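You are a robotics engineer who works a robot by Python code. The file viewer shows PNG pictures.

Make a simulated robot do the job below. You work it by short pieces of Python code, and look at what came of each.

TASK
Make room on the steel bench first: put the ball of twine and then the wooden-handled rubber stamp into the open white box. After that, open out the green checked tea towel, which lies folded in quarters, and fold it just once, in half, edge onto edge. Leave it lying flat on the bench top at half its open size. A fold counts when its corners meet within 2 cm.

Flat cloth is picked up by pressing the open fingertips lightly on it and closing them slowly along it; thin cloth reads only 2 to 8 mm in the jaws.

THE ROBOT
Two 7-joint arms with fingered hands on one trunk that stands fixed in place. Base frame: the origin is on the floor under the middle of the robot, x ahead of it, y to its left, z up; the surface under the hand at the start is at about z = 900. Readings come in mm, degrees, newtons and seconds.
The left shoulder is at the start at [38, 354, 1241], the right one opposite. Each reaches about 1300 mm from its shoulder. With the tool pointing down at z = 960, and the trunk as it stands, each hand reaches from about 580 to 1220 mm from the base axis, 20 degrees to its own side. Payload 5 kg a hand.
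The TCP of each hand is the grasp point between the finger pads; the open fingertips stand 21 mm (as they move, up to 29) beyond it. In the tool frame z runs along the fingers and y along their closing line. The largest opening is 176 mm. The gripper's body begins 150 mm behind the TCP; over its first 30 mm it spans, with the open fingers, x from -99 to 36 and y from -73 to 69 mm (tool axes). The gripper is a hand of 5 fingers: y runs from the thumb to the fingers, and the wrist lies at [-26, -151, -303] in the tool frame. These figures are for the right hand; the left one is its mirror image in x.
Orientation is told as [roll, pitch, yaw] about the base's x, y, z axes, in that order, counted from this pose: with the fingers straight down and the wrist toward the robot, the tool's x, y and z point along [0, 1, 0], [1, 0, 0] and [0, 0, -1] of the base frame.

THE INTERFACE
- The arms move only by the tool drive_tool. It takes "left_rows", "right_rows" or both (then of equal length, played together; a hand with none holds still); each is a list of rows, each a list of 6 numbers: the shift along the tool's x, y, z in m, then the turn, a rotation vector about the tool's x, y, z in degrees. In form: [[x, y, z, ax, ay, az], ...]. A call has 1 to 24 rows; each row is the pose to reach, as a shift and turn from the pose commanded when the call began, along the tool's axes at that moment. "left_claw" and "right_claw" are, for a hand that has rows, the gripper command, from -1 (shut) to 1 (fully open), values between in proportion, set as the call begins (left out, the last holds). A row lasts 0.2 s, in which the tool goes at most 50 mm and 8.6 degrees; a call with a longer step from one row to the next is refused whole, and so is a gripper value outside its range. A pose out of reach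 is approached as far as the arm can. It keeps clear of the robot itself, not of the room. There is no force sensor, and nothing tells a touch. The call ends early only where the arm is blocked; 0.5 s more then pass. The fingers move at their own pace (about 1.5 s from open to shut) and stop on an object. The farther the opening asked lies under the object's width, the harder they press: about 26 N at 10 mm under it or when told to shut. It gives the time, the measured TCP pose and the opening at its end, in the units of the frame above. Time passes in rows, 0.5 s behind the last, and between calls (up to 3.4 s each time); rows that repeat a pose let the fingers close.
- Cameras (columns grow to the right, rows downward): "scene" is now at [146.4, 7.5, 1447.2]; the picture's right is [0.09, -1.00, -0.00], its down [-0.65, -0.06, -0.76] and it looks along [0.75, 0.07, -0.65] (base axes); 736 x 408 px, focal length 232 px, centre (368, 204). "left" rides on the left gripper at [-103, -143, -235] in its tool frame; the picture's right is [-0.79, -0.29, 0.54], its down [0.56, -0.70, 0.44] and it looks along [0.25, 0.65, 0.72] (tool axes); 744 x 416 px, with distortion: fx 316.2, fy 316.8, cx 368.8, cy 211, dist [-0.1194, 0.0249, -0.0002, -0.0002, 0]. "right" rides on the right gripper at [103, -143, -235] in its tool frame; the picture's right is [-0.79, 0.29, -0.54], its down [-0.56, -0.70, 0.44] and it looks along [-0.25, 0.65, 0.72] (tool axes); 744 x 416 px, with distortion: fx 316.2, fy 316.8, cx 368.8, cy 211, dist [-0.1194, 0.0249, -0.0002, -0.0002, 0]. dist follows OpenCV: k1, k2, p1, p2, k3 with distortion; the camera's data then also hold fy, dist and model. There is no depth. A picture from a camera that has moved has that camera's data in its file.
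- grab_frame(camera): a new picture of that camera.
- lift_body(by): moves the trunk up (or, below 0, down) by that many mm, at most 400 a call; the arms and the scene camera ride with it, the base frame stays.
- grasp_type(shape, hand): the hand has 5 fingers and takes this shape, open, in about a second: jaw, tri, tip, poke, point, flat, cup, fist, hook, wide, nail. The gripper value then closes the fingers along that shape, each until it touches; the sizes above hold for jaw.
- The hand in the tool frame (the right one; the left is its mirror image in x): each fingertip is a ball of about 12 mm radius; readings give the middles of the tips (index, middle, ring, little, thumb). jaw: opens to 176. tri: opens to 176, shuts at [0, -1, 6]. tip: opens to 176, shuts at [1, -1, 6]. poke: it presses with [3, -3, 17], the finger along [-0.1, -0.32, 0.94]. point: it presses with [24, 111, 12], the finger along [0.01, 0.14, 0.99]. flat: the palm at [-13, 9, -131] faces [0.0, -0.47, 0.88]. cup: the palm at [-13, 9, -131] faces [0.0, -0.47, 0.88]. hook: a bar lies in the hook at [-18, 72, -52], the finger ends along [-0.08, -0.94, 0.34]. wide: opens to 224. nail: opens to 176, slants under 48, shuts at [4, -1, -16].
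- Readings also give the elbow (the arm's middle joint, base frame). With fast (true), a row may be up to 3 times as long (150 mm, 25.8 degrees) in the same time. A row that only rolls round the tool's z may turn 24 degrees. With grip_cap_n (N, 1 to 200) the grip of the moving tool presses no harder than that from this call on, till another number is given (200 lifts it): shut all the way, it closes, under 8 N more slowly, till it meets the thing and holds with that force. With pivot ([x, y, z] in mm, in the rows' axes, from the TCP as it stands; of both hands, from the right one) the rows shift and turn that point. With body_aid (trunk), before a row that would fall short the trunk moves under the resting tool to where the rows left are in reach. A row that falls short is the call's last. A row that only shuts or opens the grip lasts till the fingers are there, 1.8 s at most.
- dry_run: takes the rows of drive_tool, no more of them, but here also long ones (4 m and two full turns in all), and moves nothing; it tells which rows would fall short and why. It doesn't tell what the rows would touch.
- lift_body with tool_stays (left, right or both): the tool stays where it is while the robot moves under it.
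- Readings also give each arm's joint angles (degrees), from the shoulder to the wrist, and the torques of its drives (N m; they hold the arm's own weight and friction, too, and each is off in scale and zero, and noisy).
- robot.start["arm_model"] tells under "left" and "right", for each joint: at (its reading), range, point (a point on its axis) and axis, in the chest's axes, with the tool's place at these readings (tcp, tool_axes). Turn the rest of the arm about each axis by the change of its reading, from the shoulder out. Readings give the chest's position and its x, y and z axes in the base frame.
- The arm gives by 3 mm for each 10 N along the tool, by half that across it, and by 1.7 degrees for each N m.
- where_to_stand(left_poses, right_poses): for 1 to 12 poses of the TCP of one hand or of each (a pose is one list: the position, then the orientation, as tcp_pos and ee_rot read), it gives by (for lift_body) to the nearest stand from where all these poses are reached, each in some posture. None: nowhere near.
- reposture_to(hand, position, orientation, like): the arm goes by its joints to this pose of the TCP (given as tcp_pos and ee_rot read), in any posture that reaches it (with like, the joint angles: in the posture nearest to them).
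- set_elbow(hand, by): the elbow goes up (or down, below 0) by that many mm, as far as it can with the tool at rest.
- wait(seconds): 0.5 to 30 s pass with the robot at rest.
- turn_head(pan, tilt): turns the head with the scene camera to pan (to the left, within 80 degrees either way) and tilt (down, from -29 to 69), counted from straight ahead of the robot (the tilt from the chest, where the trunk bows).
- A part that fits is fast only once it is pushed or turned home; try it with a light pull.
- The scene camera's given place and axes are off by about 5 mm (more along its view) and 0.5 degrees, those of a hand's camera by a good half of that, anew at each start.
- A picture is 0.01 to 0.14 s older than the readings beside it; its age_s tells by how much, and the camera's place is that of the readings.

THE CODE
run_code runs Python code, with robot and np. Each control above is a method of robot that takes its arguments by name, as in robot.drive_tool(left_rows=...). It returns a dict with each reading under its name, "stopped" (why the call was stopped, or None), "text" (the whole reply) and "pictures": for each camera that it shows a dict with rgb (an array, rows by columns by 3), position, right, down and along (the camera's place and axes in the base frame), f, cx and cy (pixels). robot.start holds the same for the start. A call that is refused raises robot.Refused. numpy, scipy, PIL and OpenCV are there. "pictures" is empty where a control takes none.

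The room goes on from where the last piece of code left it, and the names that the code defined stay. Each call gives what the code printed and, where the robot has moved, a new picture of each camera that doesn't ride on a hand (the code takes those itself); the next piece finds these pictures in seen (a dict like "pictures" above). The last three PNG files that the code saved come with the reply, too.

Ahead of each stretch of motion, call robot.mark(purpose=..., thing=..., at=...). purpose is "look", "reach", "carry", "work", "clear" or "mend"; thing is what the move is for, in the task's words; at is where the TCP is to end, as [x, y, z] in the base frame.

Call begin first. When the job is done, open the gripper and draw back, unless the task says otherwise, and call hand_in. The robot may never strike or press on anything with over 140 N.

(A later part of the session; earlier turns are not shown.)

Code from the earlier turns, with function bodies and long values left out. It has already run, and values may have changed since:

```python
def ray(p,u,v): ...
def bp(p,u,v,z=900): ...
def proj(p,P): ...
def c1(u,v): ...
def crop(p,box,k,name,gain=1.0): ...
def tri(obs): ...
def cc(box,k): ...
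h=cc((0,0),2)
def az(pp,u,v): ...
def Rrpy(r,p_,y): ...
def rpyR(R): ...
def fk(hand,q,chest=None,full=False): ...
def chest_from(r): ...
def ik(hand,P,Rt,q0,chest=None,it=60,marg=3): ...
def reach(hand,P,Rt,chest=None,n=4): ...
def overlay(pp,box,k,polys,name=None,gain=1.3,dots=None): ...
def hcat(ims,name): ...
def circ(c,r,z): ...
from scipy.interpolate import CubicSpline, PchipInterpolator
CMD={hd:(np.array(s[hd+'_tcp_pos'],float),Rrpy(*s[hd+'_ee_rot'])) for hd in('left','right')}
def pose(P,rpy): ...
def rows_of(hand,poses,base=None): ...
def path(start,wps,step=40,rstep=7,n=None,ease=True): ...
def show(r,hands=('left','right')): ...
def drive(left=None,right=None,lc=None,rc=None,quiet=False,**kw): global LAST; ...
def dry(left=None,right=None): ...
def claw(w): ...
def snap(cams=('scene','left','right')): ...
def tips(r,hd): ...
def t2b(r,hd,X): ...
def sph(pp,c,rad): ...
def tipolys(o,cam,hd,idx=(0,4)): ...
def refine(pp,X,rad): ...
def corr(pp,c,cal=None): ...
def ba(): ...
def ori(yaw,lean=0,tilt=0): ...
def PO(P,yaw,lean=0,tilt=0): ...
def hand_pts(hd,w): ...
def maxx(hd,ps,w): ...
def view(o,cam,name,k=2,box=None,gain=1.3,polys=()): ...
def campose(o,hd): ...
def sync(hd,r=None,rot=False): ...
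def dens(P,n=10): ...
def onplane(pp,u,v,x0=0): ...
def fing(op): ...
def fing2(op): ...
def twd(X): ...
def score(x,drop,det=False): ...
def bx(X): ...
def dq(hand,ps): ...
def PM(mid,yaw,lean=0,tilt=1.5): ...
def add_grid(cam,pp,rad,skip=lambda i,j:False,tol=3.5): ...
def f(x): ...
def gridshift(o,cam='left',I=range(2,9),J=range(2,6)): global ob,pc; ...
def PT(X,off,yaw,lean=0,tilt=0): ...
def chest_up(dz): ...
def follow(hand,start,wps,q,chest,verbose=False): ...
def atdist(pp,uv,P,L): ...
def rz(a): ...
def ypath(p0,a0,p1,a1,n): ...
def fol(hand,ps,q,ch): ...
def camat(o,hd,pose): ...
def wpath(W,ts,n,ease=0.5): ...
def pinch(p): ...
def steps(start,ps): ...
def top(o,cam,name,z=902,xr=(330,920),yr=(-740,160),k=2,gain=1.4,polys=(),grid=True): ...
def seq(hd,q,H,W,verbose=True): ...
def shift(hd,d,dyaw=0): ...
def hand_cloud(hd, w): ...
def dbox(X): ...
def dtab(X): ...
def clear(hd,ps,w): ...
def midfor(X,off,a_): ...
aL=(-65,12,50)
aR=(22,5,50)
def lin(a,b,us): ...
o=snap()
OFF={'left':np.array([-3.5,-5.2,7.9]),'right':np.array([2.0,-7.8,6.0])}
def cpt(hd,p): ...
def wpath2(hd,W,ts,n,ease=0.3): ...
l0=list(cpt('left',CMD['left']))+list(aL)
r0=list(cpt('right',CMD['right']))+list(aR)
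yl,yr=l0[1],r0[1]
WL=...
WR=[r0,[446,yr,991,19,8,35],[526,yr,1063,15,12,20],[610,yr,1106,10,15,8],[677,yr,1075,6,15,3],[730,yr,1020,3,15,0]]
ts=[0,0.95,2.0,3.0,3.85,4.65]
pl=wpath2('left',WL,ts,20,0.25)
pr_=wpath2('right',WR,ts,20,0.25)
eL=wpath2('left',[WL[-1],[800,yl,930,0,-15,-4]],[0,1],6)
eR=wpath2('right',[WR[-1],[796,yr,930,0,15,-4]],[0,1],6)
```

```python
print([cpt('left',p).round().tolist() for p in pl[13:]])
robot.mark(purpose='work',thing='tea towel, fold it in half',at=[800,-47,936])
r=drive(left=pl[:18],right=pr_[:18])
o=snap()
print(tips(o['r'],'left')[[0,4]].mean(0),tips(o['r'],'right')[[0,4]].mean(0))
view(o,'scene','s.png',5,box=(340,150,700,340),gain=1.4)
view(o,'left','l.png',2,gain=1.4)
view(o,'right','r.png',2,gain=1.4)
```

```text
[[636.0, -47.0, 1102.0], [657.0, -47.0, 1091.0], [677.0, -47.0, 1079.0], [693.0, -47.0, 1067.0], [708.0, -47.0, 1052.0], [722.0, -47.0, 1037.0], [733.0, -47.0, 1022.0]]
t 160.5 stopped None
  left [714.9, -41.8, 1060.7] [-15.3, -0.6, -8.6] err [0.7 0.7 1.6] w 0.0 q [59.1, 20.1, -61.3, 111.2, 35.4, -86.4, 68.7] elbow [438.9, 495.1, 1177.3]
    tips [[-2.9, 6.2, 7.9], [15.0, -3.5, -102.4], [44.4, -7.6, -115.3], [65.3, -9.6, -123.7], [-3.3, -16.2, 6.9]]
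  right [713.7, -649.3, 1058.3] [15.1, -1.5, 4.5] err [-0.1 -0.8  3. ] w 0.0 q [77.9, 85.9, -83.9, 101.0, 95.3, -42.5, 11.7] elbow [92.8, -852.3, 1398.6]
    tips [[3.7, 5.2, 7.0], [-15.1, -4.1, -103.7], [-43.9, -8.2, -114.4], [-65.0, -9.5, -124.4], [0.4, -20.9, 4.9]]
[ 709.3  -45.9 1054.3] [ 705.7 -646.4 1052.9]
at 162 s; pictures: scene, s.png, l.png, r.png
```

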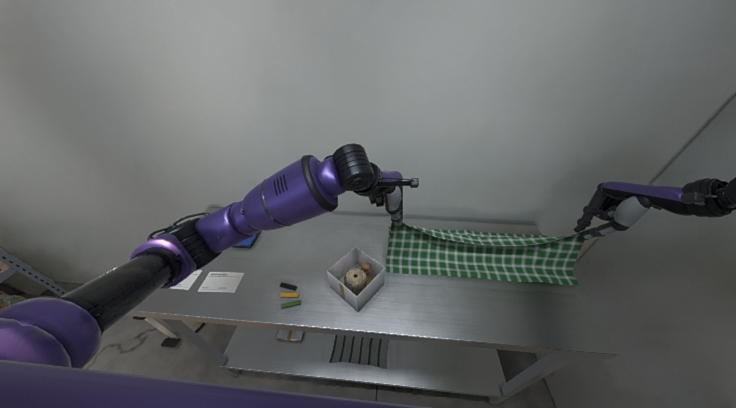

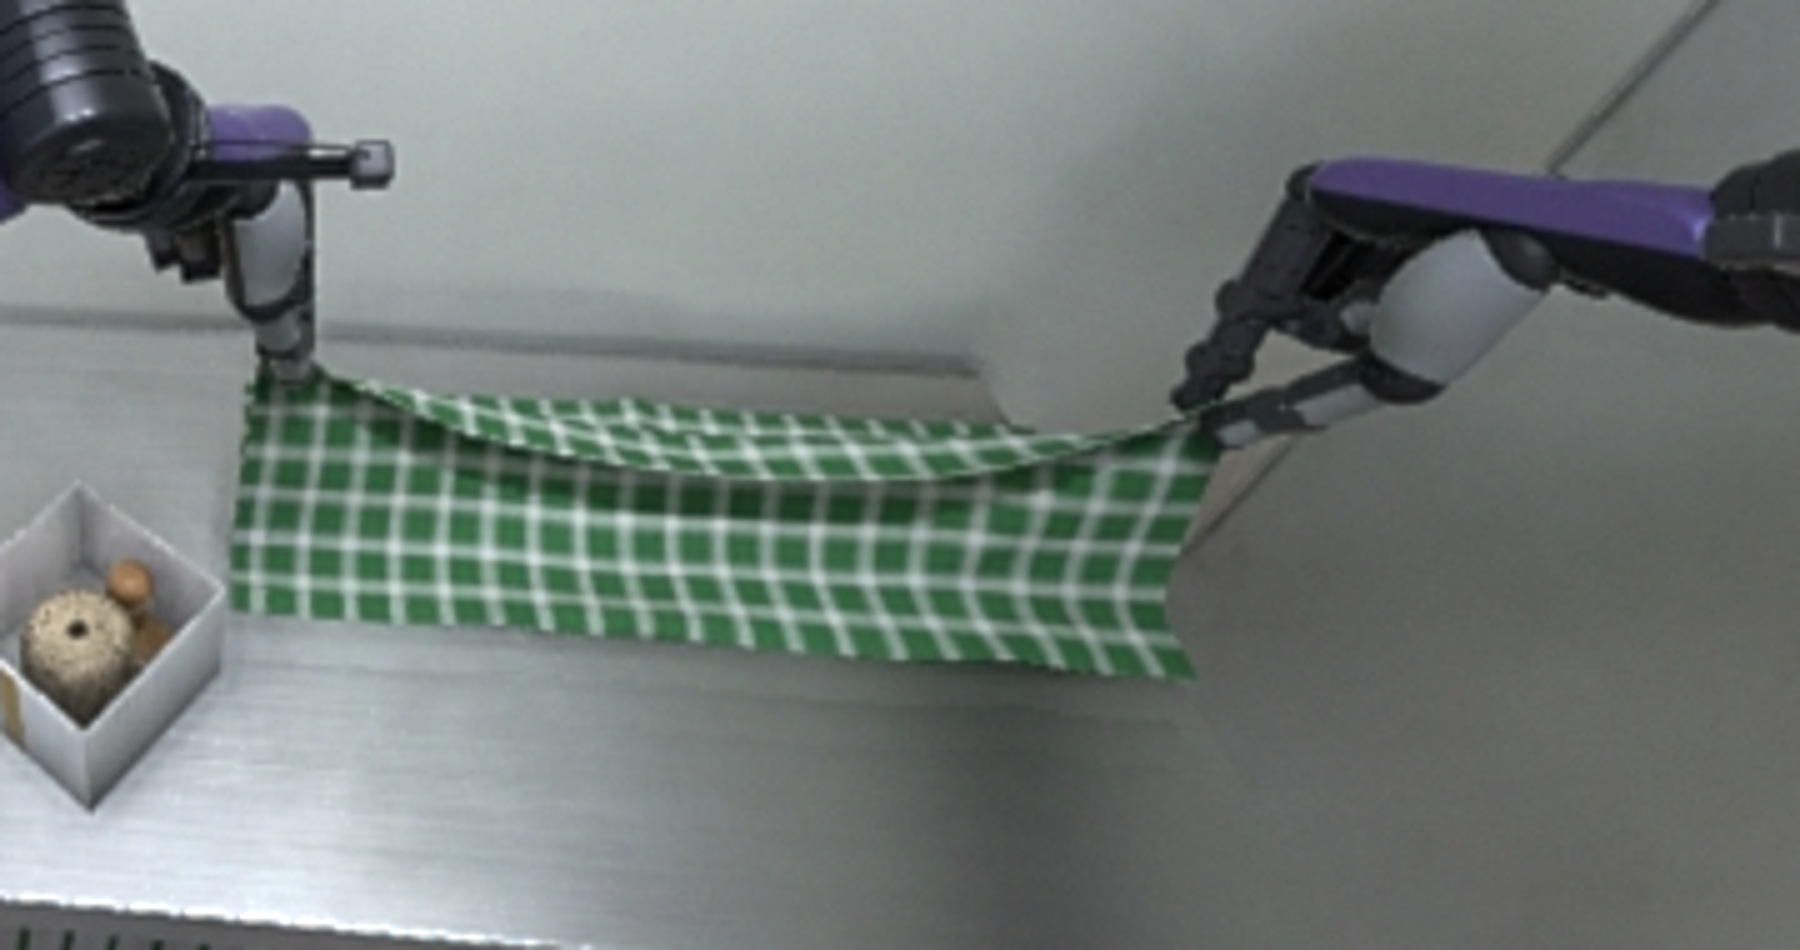

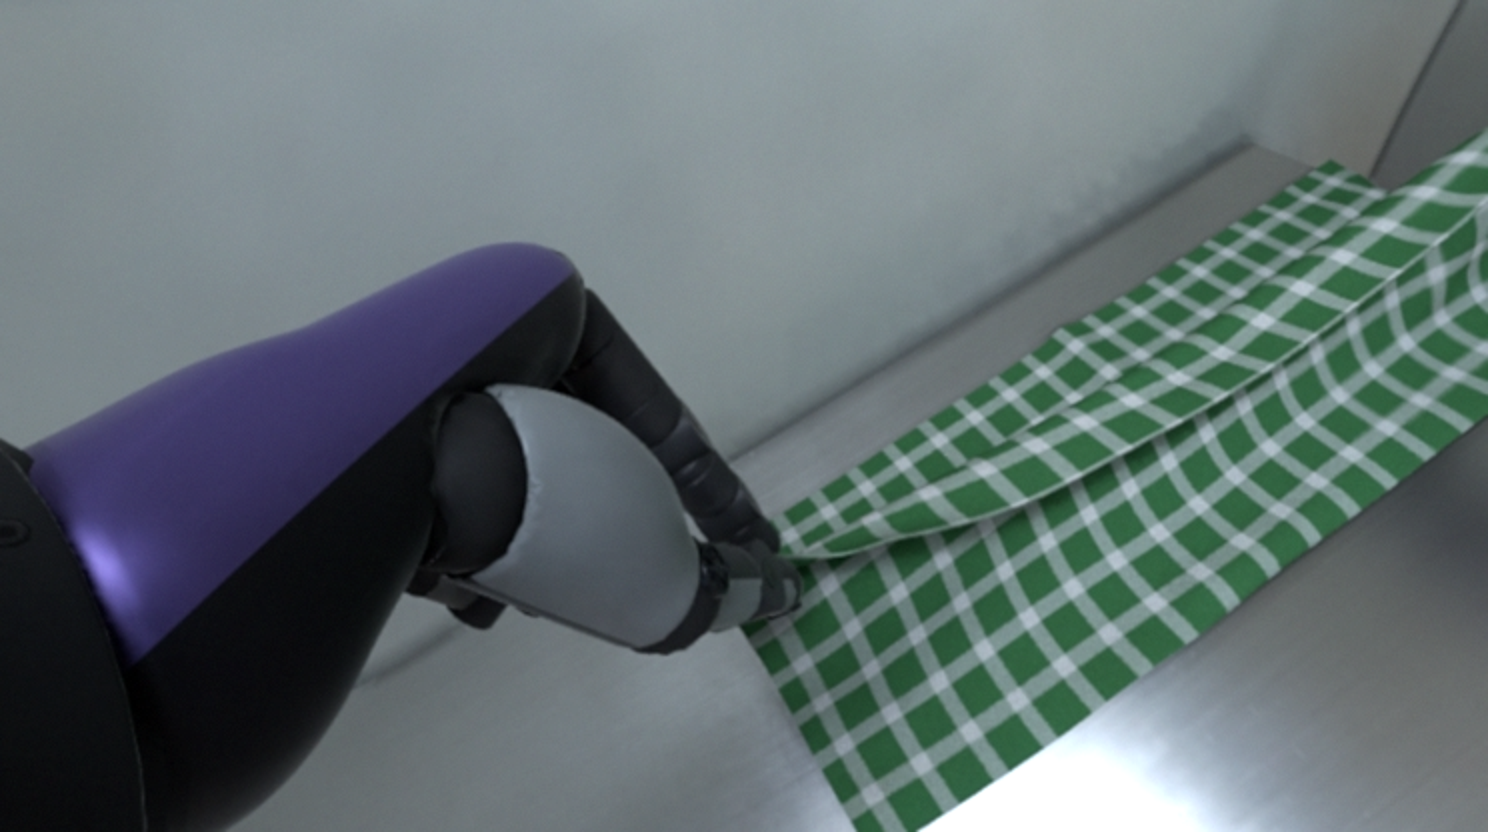

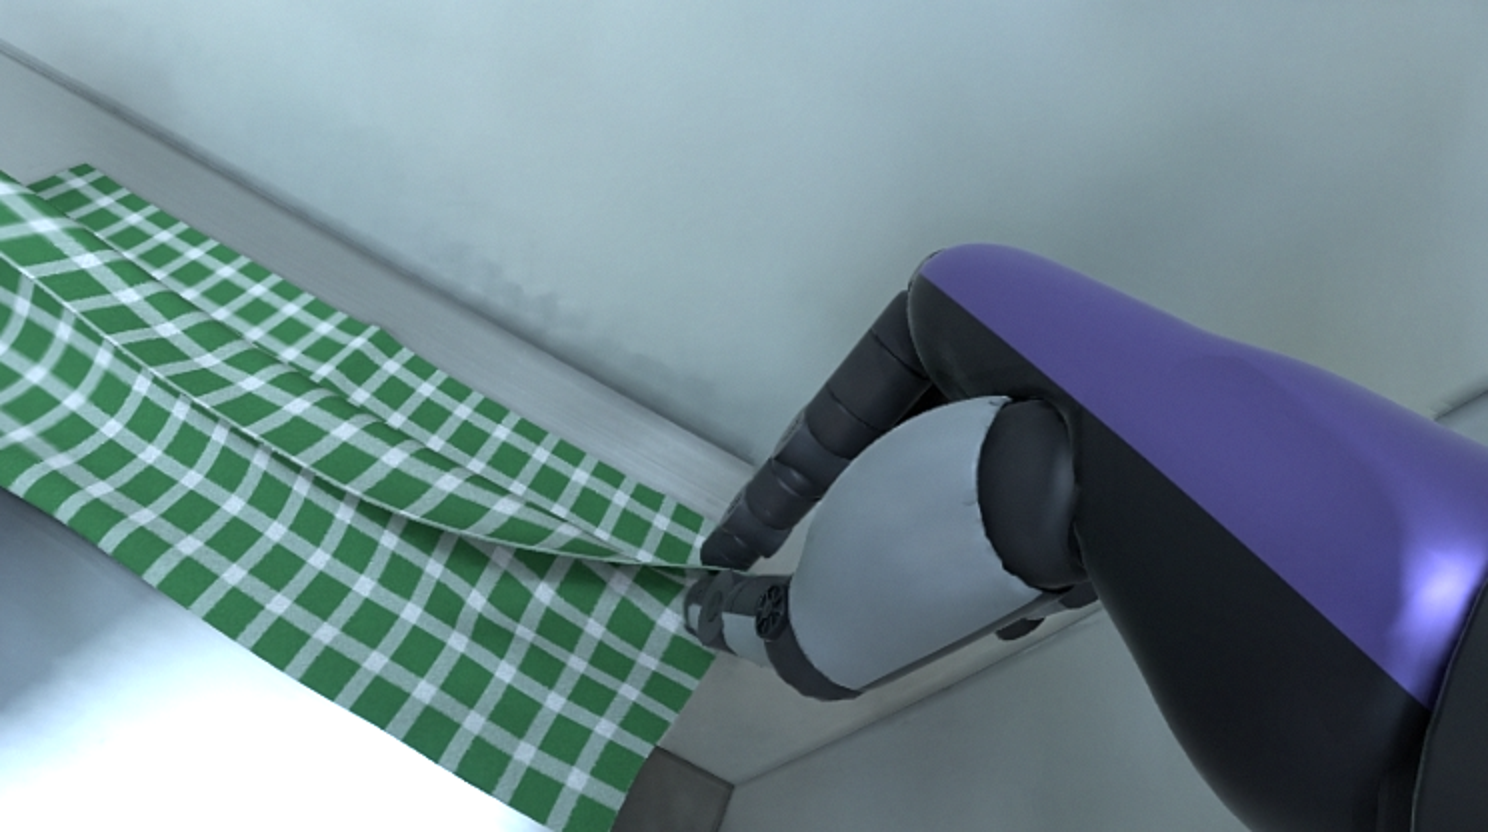

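```python
PF=o;sF=corr(o['scene'],'scene');lF=corr(o['left'],'left');rF=corr(o['right'],'right');b=cc((340,150),5)
print('fold L',bp(sF,*b(231,611),903),'mid',bp(sF,*b(700,643),903),'R',bp(sF,*b(1196,680),903))
print('FL (right cam)',bp(rF,*h(84,163),902),'FR (left cam)',bp(lF,*h(1332,159),900),'far edge near R',bp(rF,*h(700,515),902),'near L',bp(lF,*h(790,510),902))
# held edge: intersect the right-camera edge curve with scene rays
ER=[(0,250),(30,275),(70,312),(108,342),(146,372),(184,396),(222,420),(262,441),(305,466),(352,492),(402,514),(457,533),(520,548),(585,557),(650,564),(700,568)]
ES=[(330,374),(360,393),(408,412),(455,432),(500,447),(545,457),(590,466),(635,472),(680,477),(725,480),(772,481),(820,481),(868,481),(918,480),(968,474),(1022,463),(1075,450),(1130,435),(1185,420),(1215,407)]
fs=PchipInterpolator([p[0] for p in ES],[p[1] for p in ES])
E=[]
for u in ER:
    best=min(((tri([(rF,*h(*u)),(sF,*b(x,float(fs(x))))]),x) for x in range(335,1215,4)),key=lambda t:t[0][1][0]+ (0 if 950<t[0][0][2]<1090 else 99))
    E.append(best[0][0]);print(best[0][0].round(),best[0][1][0],best[1],end=' | ')
view(o,'scene','s.png',14,box=(375,205,455,285),gain=1.7)
view(o,'scene','s2.png',14,box=(530,205,620,295),gain=1.7)
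```

```text
fold L [599.1 -10.6 903. ] mid [ 600.3 -336.3  903. ] R [ 599.  -661.6  903. ]
FL (right cam) [828.6 -18.4 902. ] FR (left cam) [ 827.6 -672.1  900. ] far edge near R [ 828.  -630.2  902. ] near L [824. -79. 902.]
[ 689. -200.  992.] 0.2 507 | [ 686. -225.  990.] 0.1 543 | [ 680. -263.  989.] 0.1 599 | [ 677. -296.  989.] 0.0 647 | [ 674. -329.  991.] 0.0 699 | [ 674. -357.  991.] 0.2 739 | [ 673. -387.  995.] 0.1 787 | [ 674. -413.  997.] 0.1 827 | [ 674. -442.  999.] 0.1 871 | [ 673. -473. 1005.] 0.0 923 | [ 670. -506. 1020.] 0.0 987 | [ 661. -544. 1057.] 0.0 1083 | [ 659. -574. 1080.] 0.0 1155 | [ 677. -594. 1062.] 0.0 1155 | [ 708. -618. 1025.] 0.0 1135 | [ 759. -645.  954.] 0.0 1083 |
at 162 s; pictures: s.png, s2.png
```

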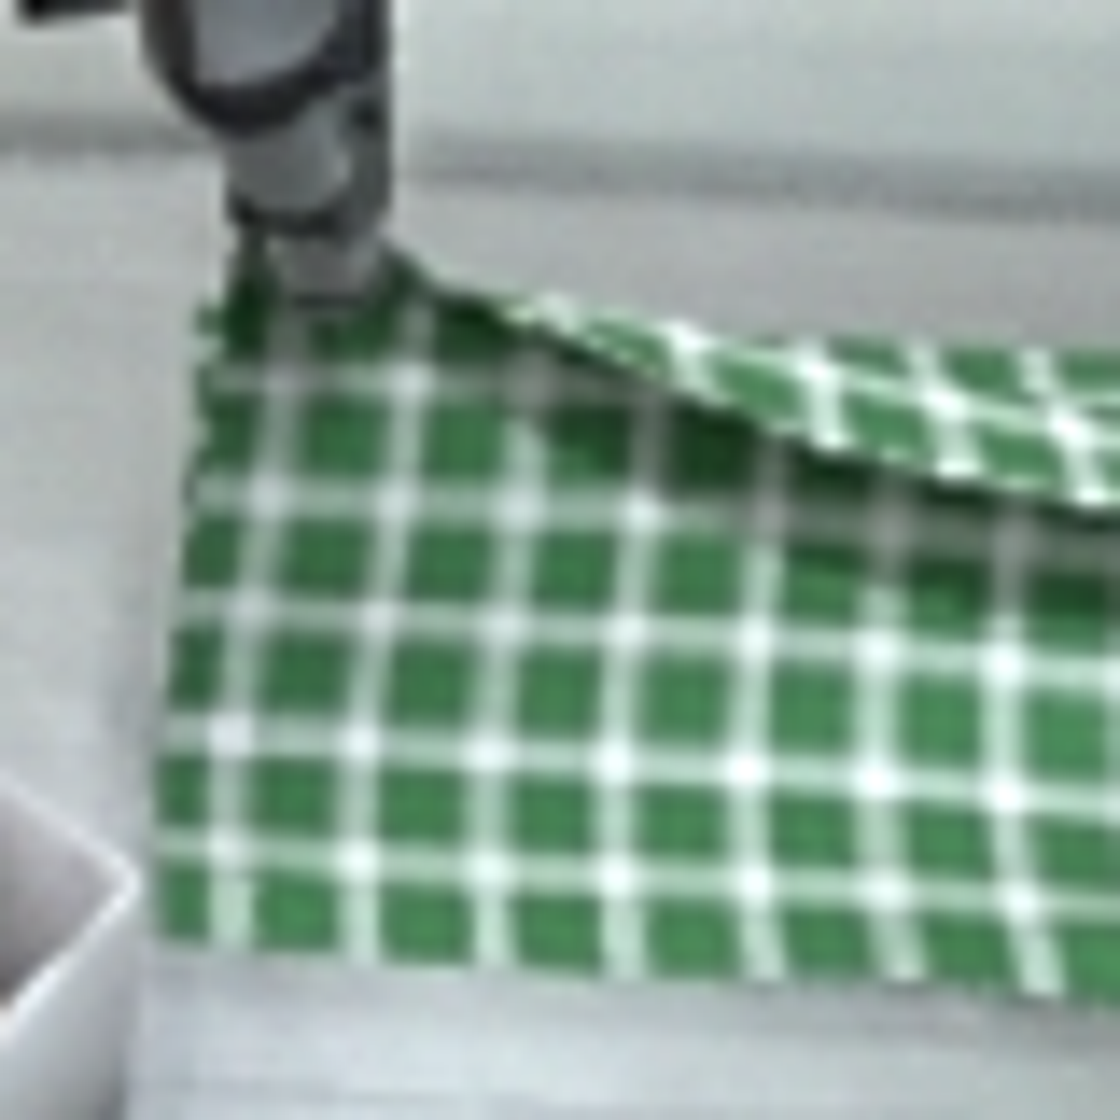

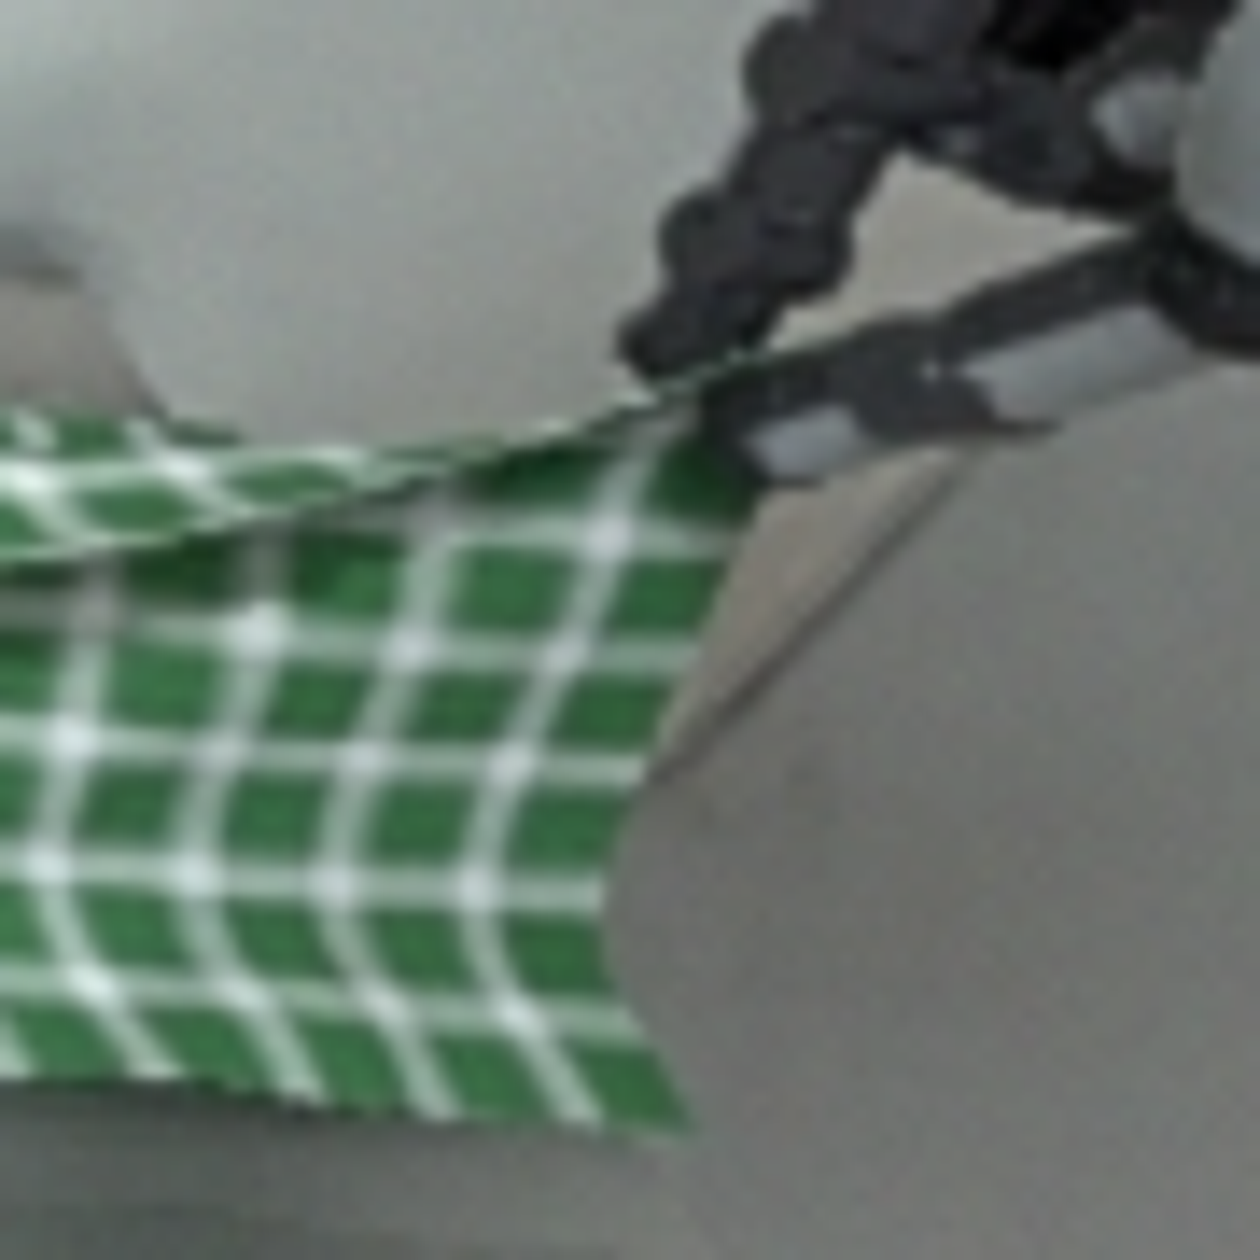

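```python
sync('left');sync('right')
l0=list(cpt('left',CMD['left']))+[-8.6,-15.3,0.6];r0=list(cpt('right',CMD['right']))+[4.5,15.1,1.5]
WL=[l0,[728,-40.5,1032,-6,-15,0],[765,-40,982,-3,-15,-1],[797,-40,934,0,-15,-3]]
WR=[r0,[725,-652.5,1030,3,15,0],[762,-653.5,981,1,15,-1],[794,-653.5,934,0,15,-3]]
ts=[0,0.7,1.7,2.8]
pl=wpath2('left',WL,ts,11,0.4);pr_=wpath2('right',WR,ts,11,0.4)
print(np.round(l0),np.round(r0),maxx('left',pl,0),maxx('right',pr_,0),clear('left',pl,0)[-1])
r=drive(left=pl,right=pr_)
o=snap()
print(tips(o['r'],'left')[[0,4]],tips(o['r'],'right')[[0,4]])
view(o,'scene','s.png',6,box=(340,160,640,310),gain=1.4)
view(o,'left','l.png',2,gain=1.4)
view(o,'right','r.png',2,gain=1.4)
```

```text
[ 709.  -46. 1054.   -9.  -15.    1.] [ 706. -646. 1053.    4.   15.    2.] 880.8286243620864 880.349329427398 (130, 9, 19, 0, 16)
t 165.2 stopped None
  left [804.3, -35.8, 939.5] [-14.9, 3.2, 0.0] err [ 1.8 -1.2 -0.9] w 0.0 q [55.8, 16.3, -63.6, 93.8, 30.4, -78.0, 69.7] elbow [433.3, 462.7, 1142.6]
    tips [[-3.4, 6.4, 6.8], [15.1, -4.2, -102.1], [43.5, -8.1, -113.3], [64.7, -10.1, -123.3], [-3.0, -17.1, 7.0]]
  right [802.6, -656.8, 937.6] [15.3, 2.5, 0.0] err [ 0.5  0.2 -1.3] w 0.0 q [73.6, 72.1, -87.8, 83.8, 94.0, -37.9, 12.9] elbow [206.1, -821.1, 1355.7]
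    tips [[3.6, 3.8, 6.9], [-15.5, -5.3, -101.7], [-44.2, -6.8, -113.6], [-65.3, -10.4, -123.3], [0.4, -21.6, 4.7]]
[[810.4 -40.8 933.5]
 [786.9 -40.5 934.5]] [[ 806.1 -651.5  931.7]
 [ 780.8 -655.2  934.1]]
at 165 s; pictures: scene, s.png, l.png, r.png
```

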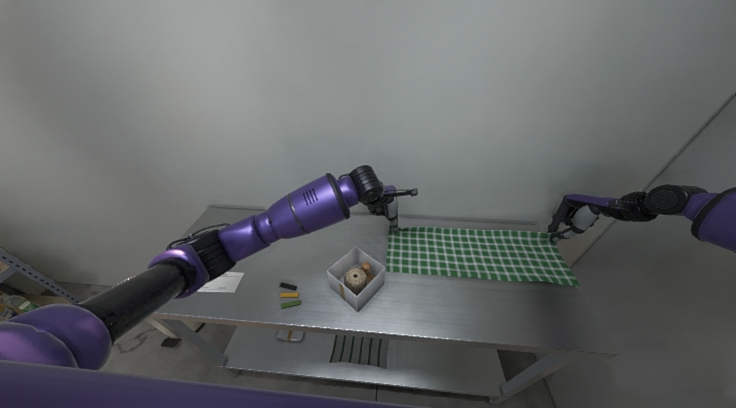

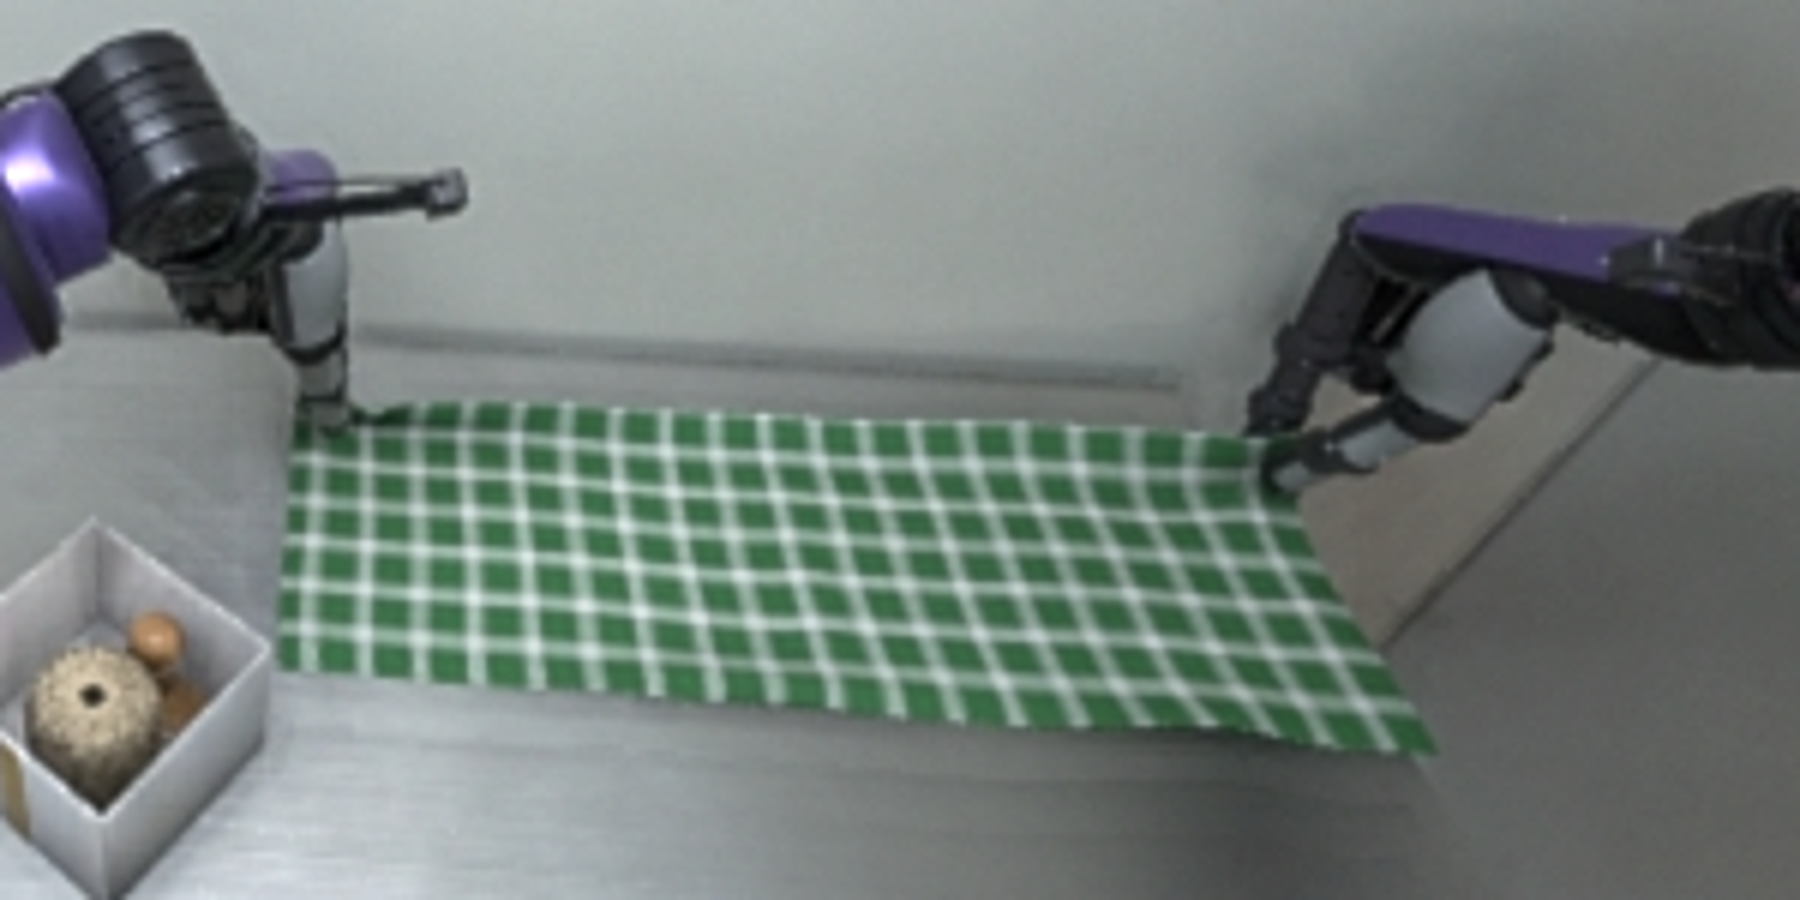

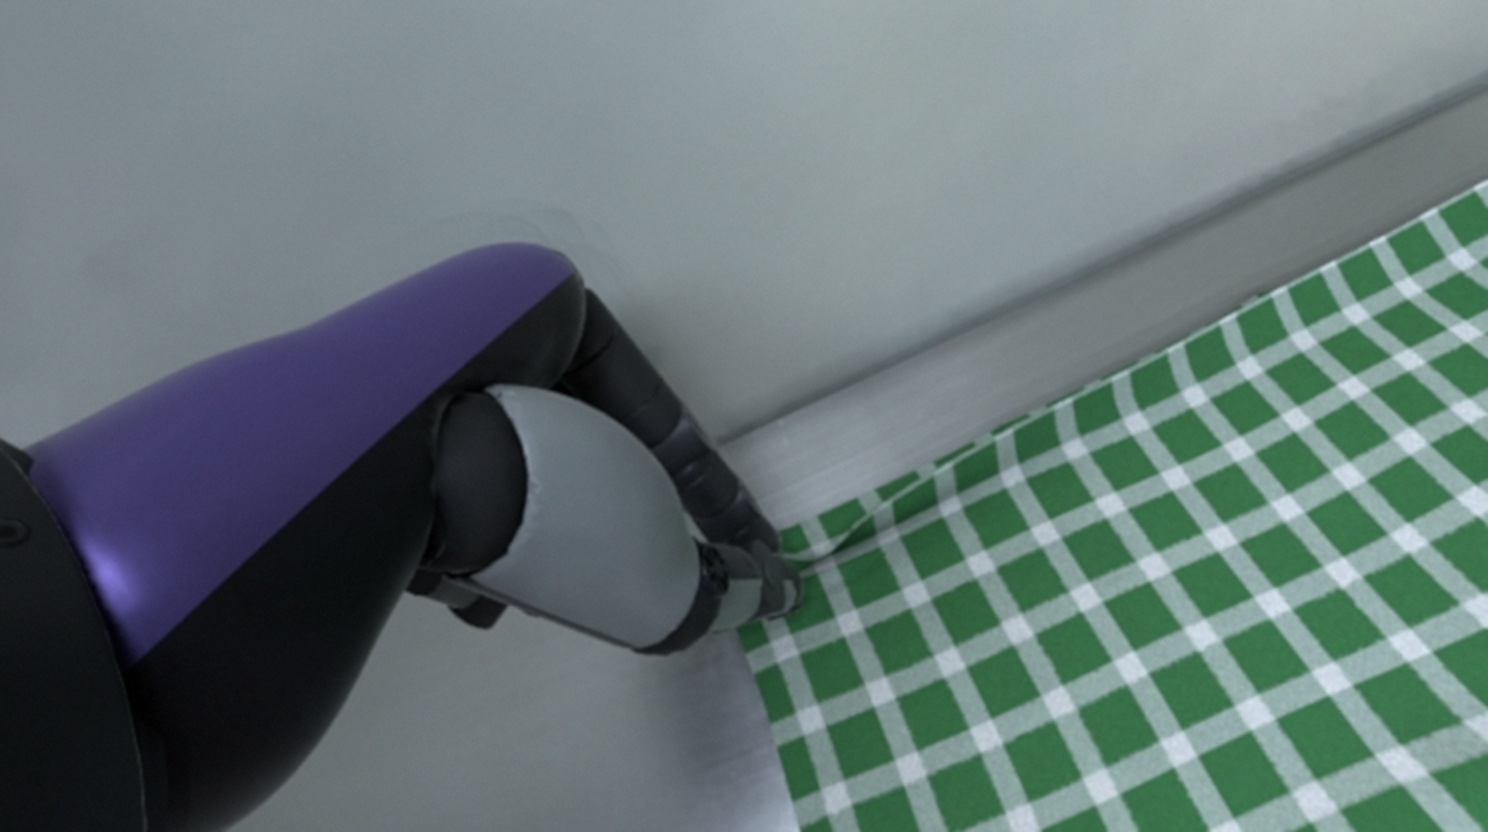

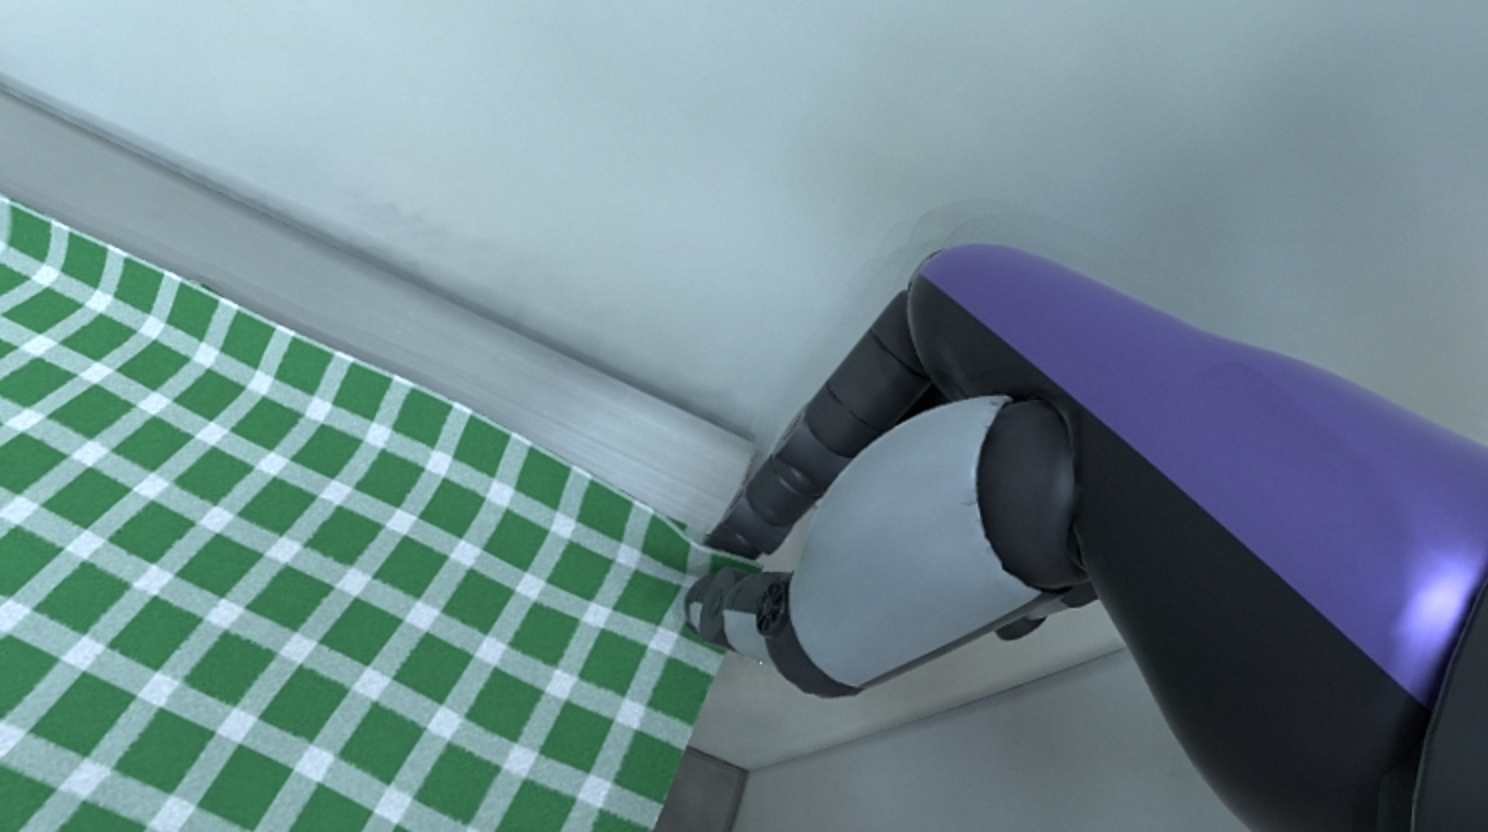

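```python
PH=o
top(o,'scene','t.png',z=904,xr=(560,900),yr=(-720,40),k=2.4)
hcat([top(o,'left',None,z=904,xr=(640,880),yr=(-200,30),k=4),top(o,'right',None,z=904,xr=(640,880),yr=(-720,-490),k=4)],'t2.png')
```

```text
at 165 s; pictures: t.png, t2.png
```

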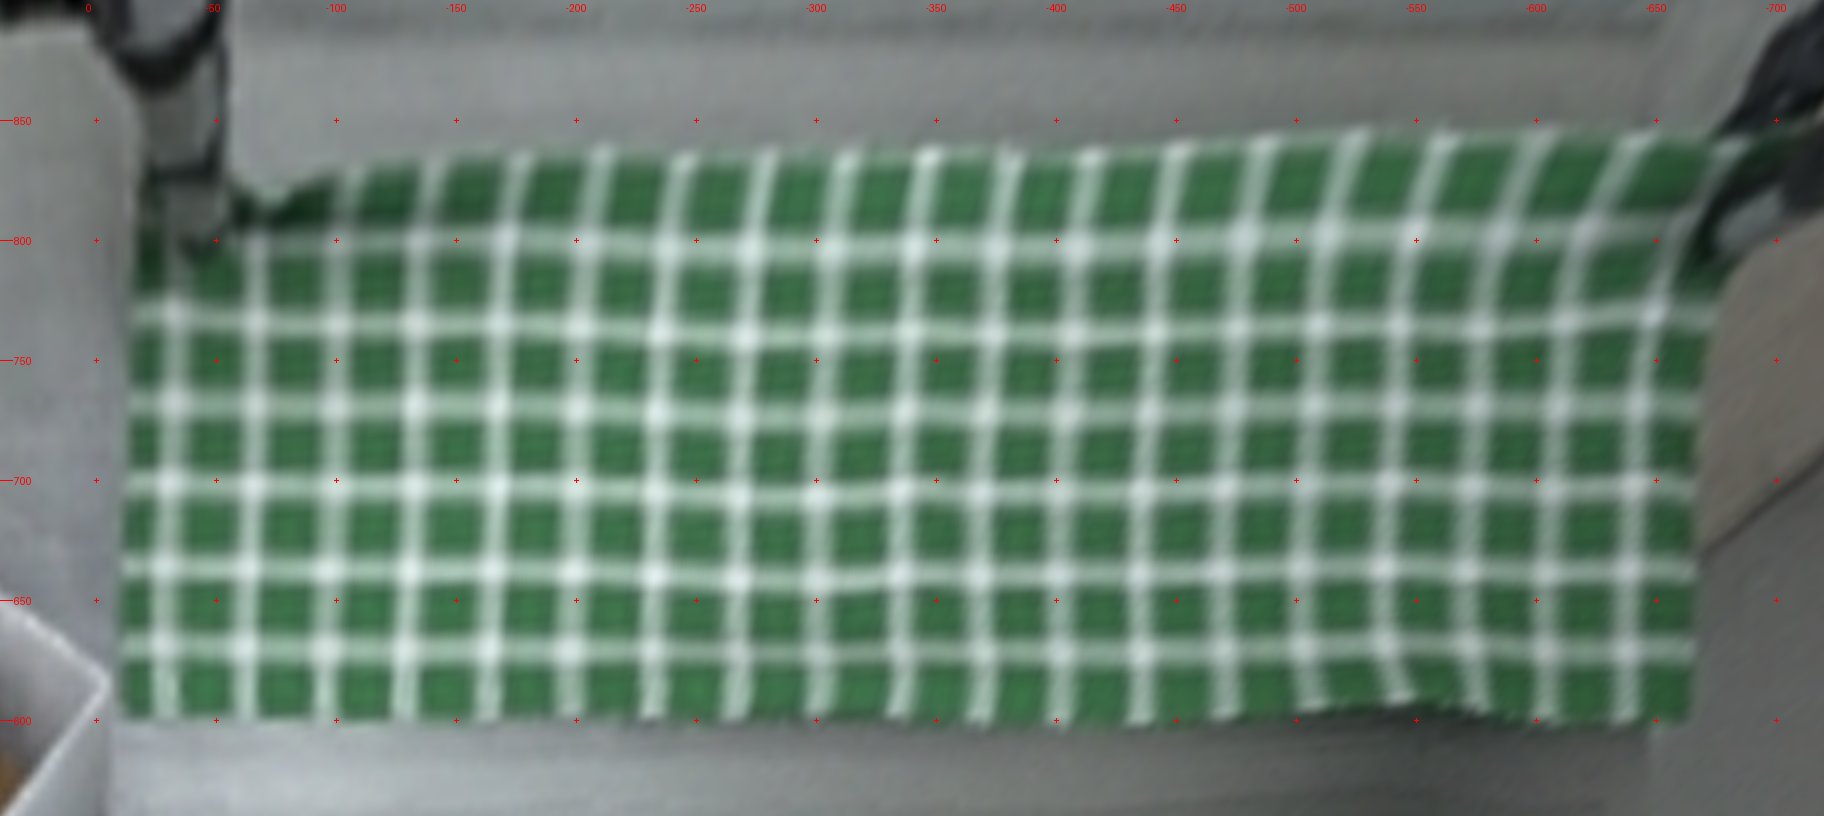

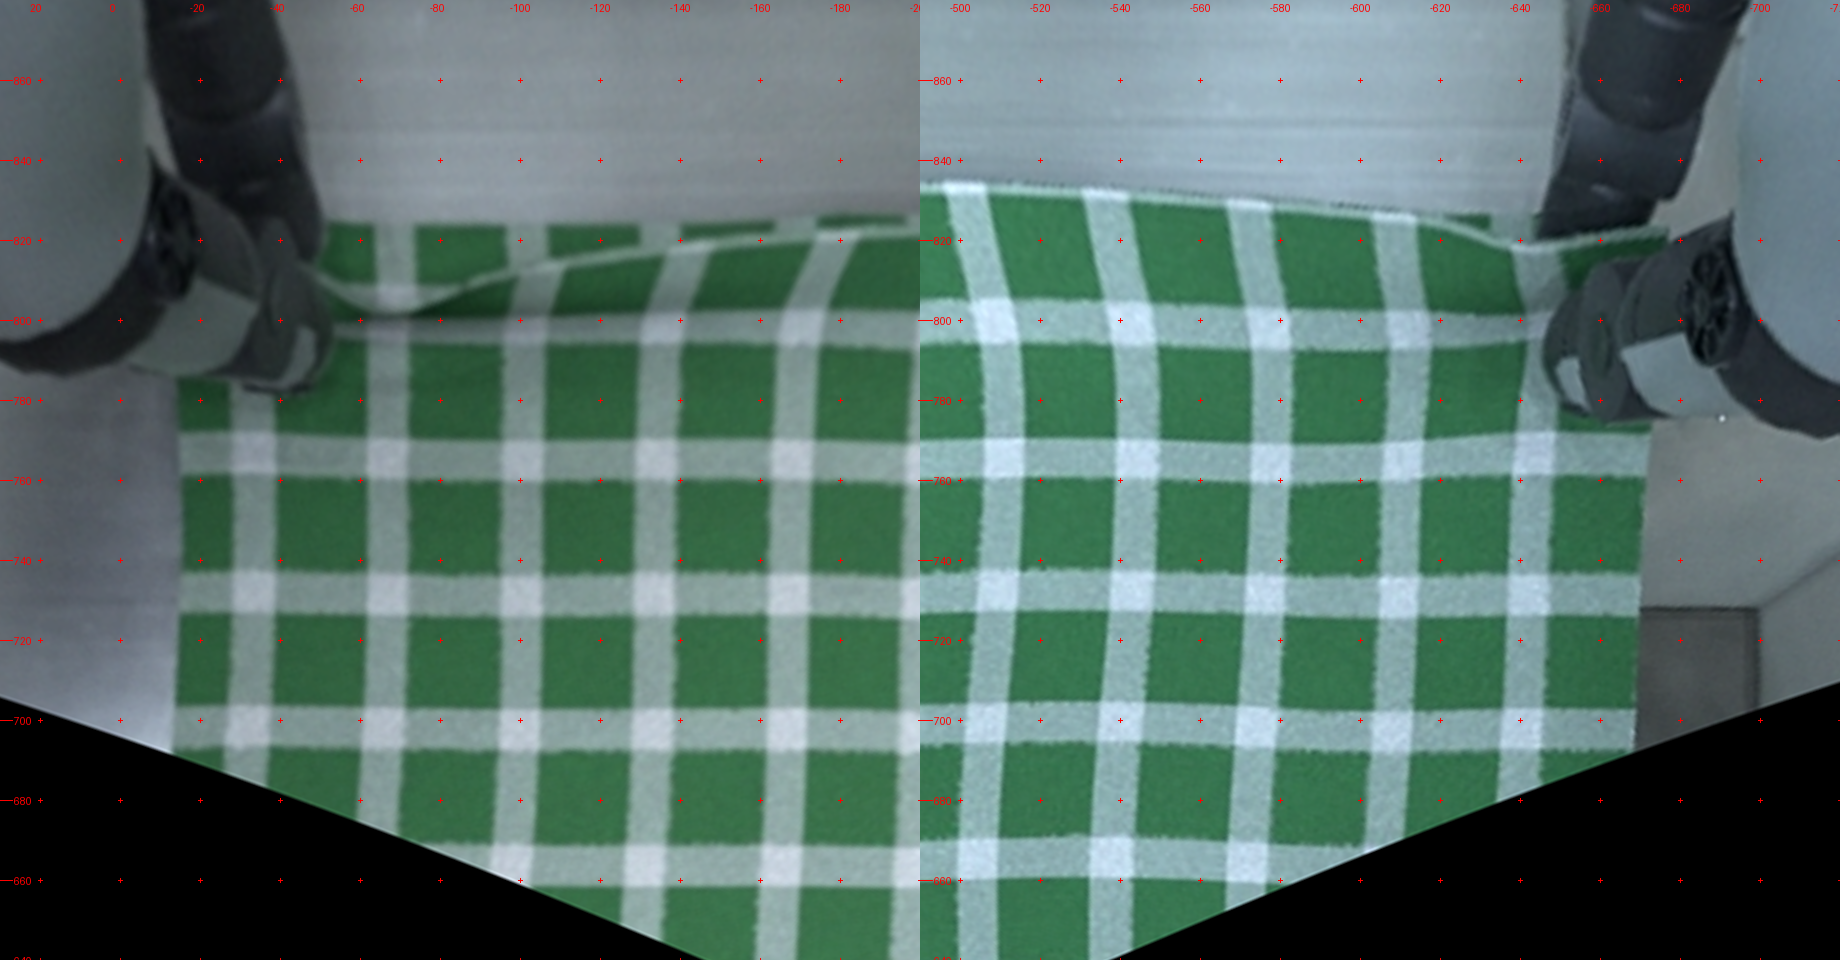

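```python
sync('left');sync('right')
robot.mark(purpose='clear',thing='tea towel, let go of the corners',at=[785,-22,990])
pl=[CMD['left']]+[shift('left',d) for d in [(0,2,6),(0,7,20),(-7,12,38),(-18,14,50)]]
pr_=[CMD['right']]+[shift('right',d) for d in [(0,-2,6),(0,-7,20),(-7,-12,38),(-18,-14,50)]]
r=drive(left=pl,right=pr_,lc=claw(50),rc=claw(50))
o=snap()
view(o,'scene','s.png',6,box=(340,160,640,310),gain=1.4)
top(o,'scene','t.png',z=904,xr=(560,900),yr=(-720,40),k=2.4)
hcat([top(o,'left',None,z=904,xr=(640,880),yr=(-200,30),k=4),top(o,'right',None,z=904,xr=(640,880),yr=(-720,-490),k=4)],'t2.png')
```

```text
t 168.5 stopped None
  left [784.1, -20.1, 990.1] [-14.9, 3.2, 0.0] err [-2.2  1.7  0.6] w 48.3 q [57.6, 18.4, -62.1, 99.6, 32.9, -82.9, 70.7] elbow [438.4, 483.5, 1160.9]
    tips [[-0.3, 38.1, 7.3], [15.7, -7.4, -82.8], [43.0, -12.4, -96.3], [64.0, -13.6, -106.8], [-0.5, -38.1, 5.4]]
  right [783.3, -669.0, 988.6] [15.2, 2.5, -0.1] err [-1.3  1.8  1. ] w 50.7 q [75.7, 75.9, -85.5, 87.4, 94.2, -42.2, 13.2] elbow [177.4, -830.7, 1370.5]
    tips [[1.1, 39.4, 6.5], [-15.1, -5.9, -82.6], [-42.8, -11.9, -97.1], [-62.3, -14.9, -108.0], [-0.2, -38.9, 5.5]]
at 168 s; pictures: scene, s.png, t.png, t2.png
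```

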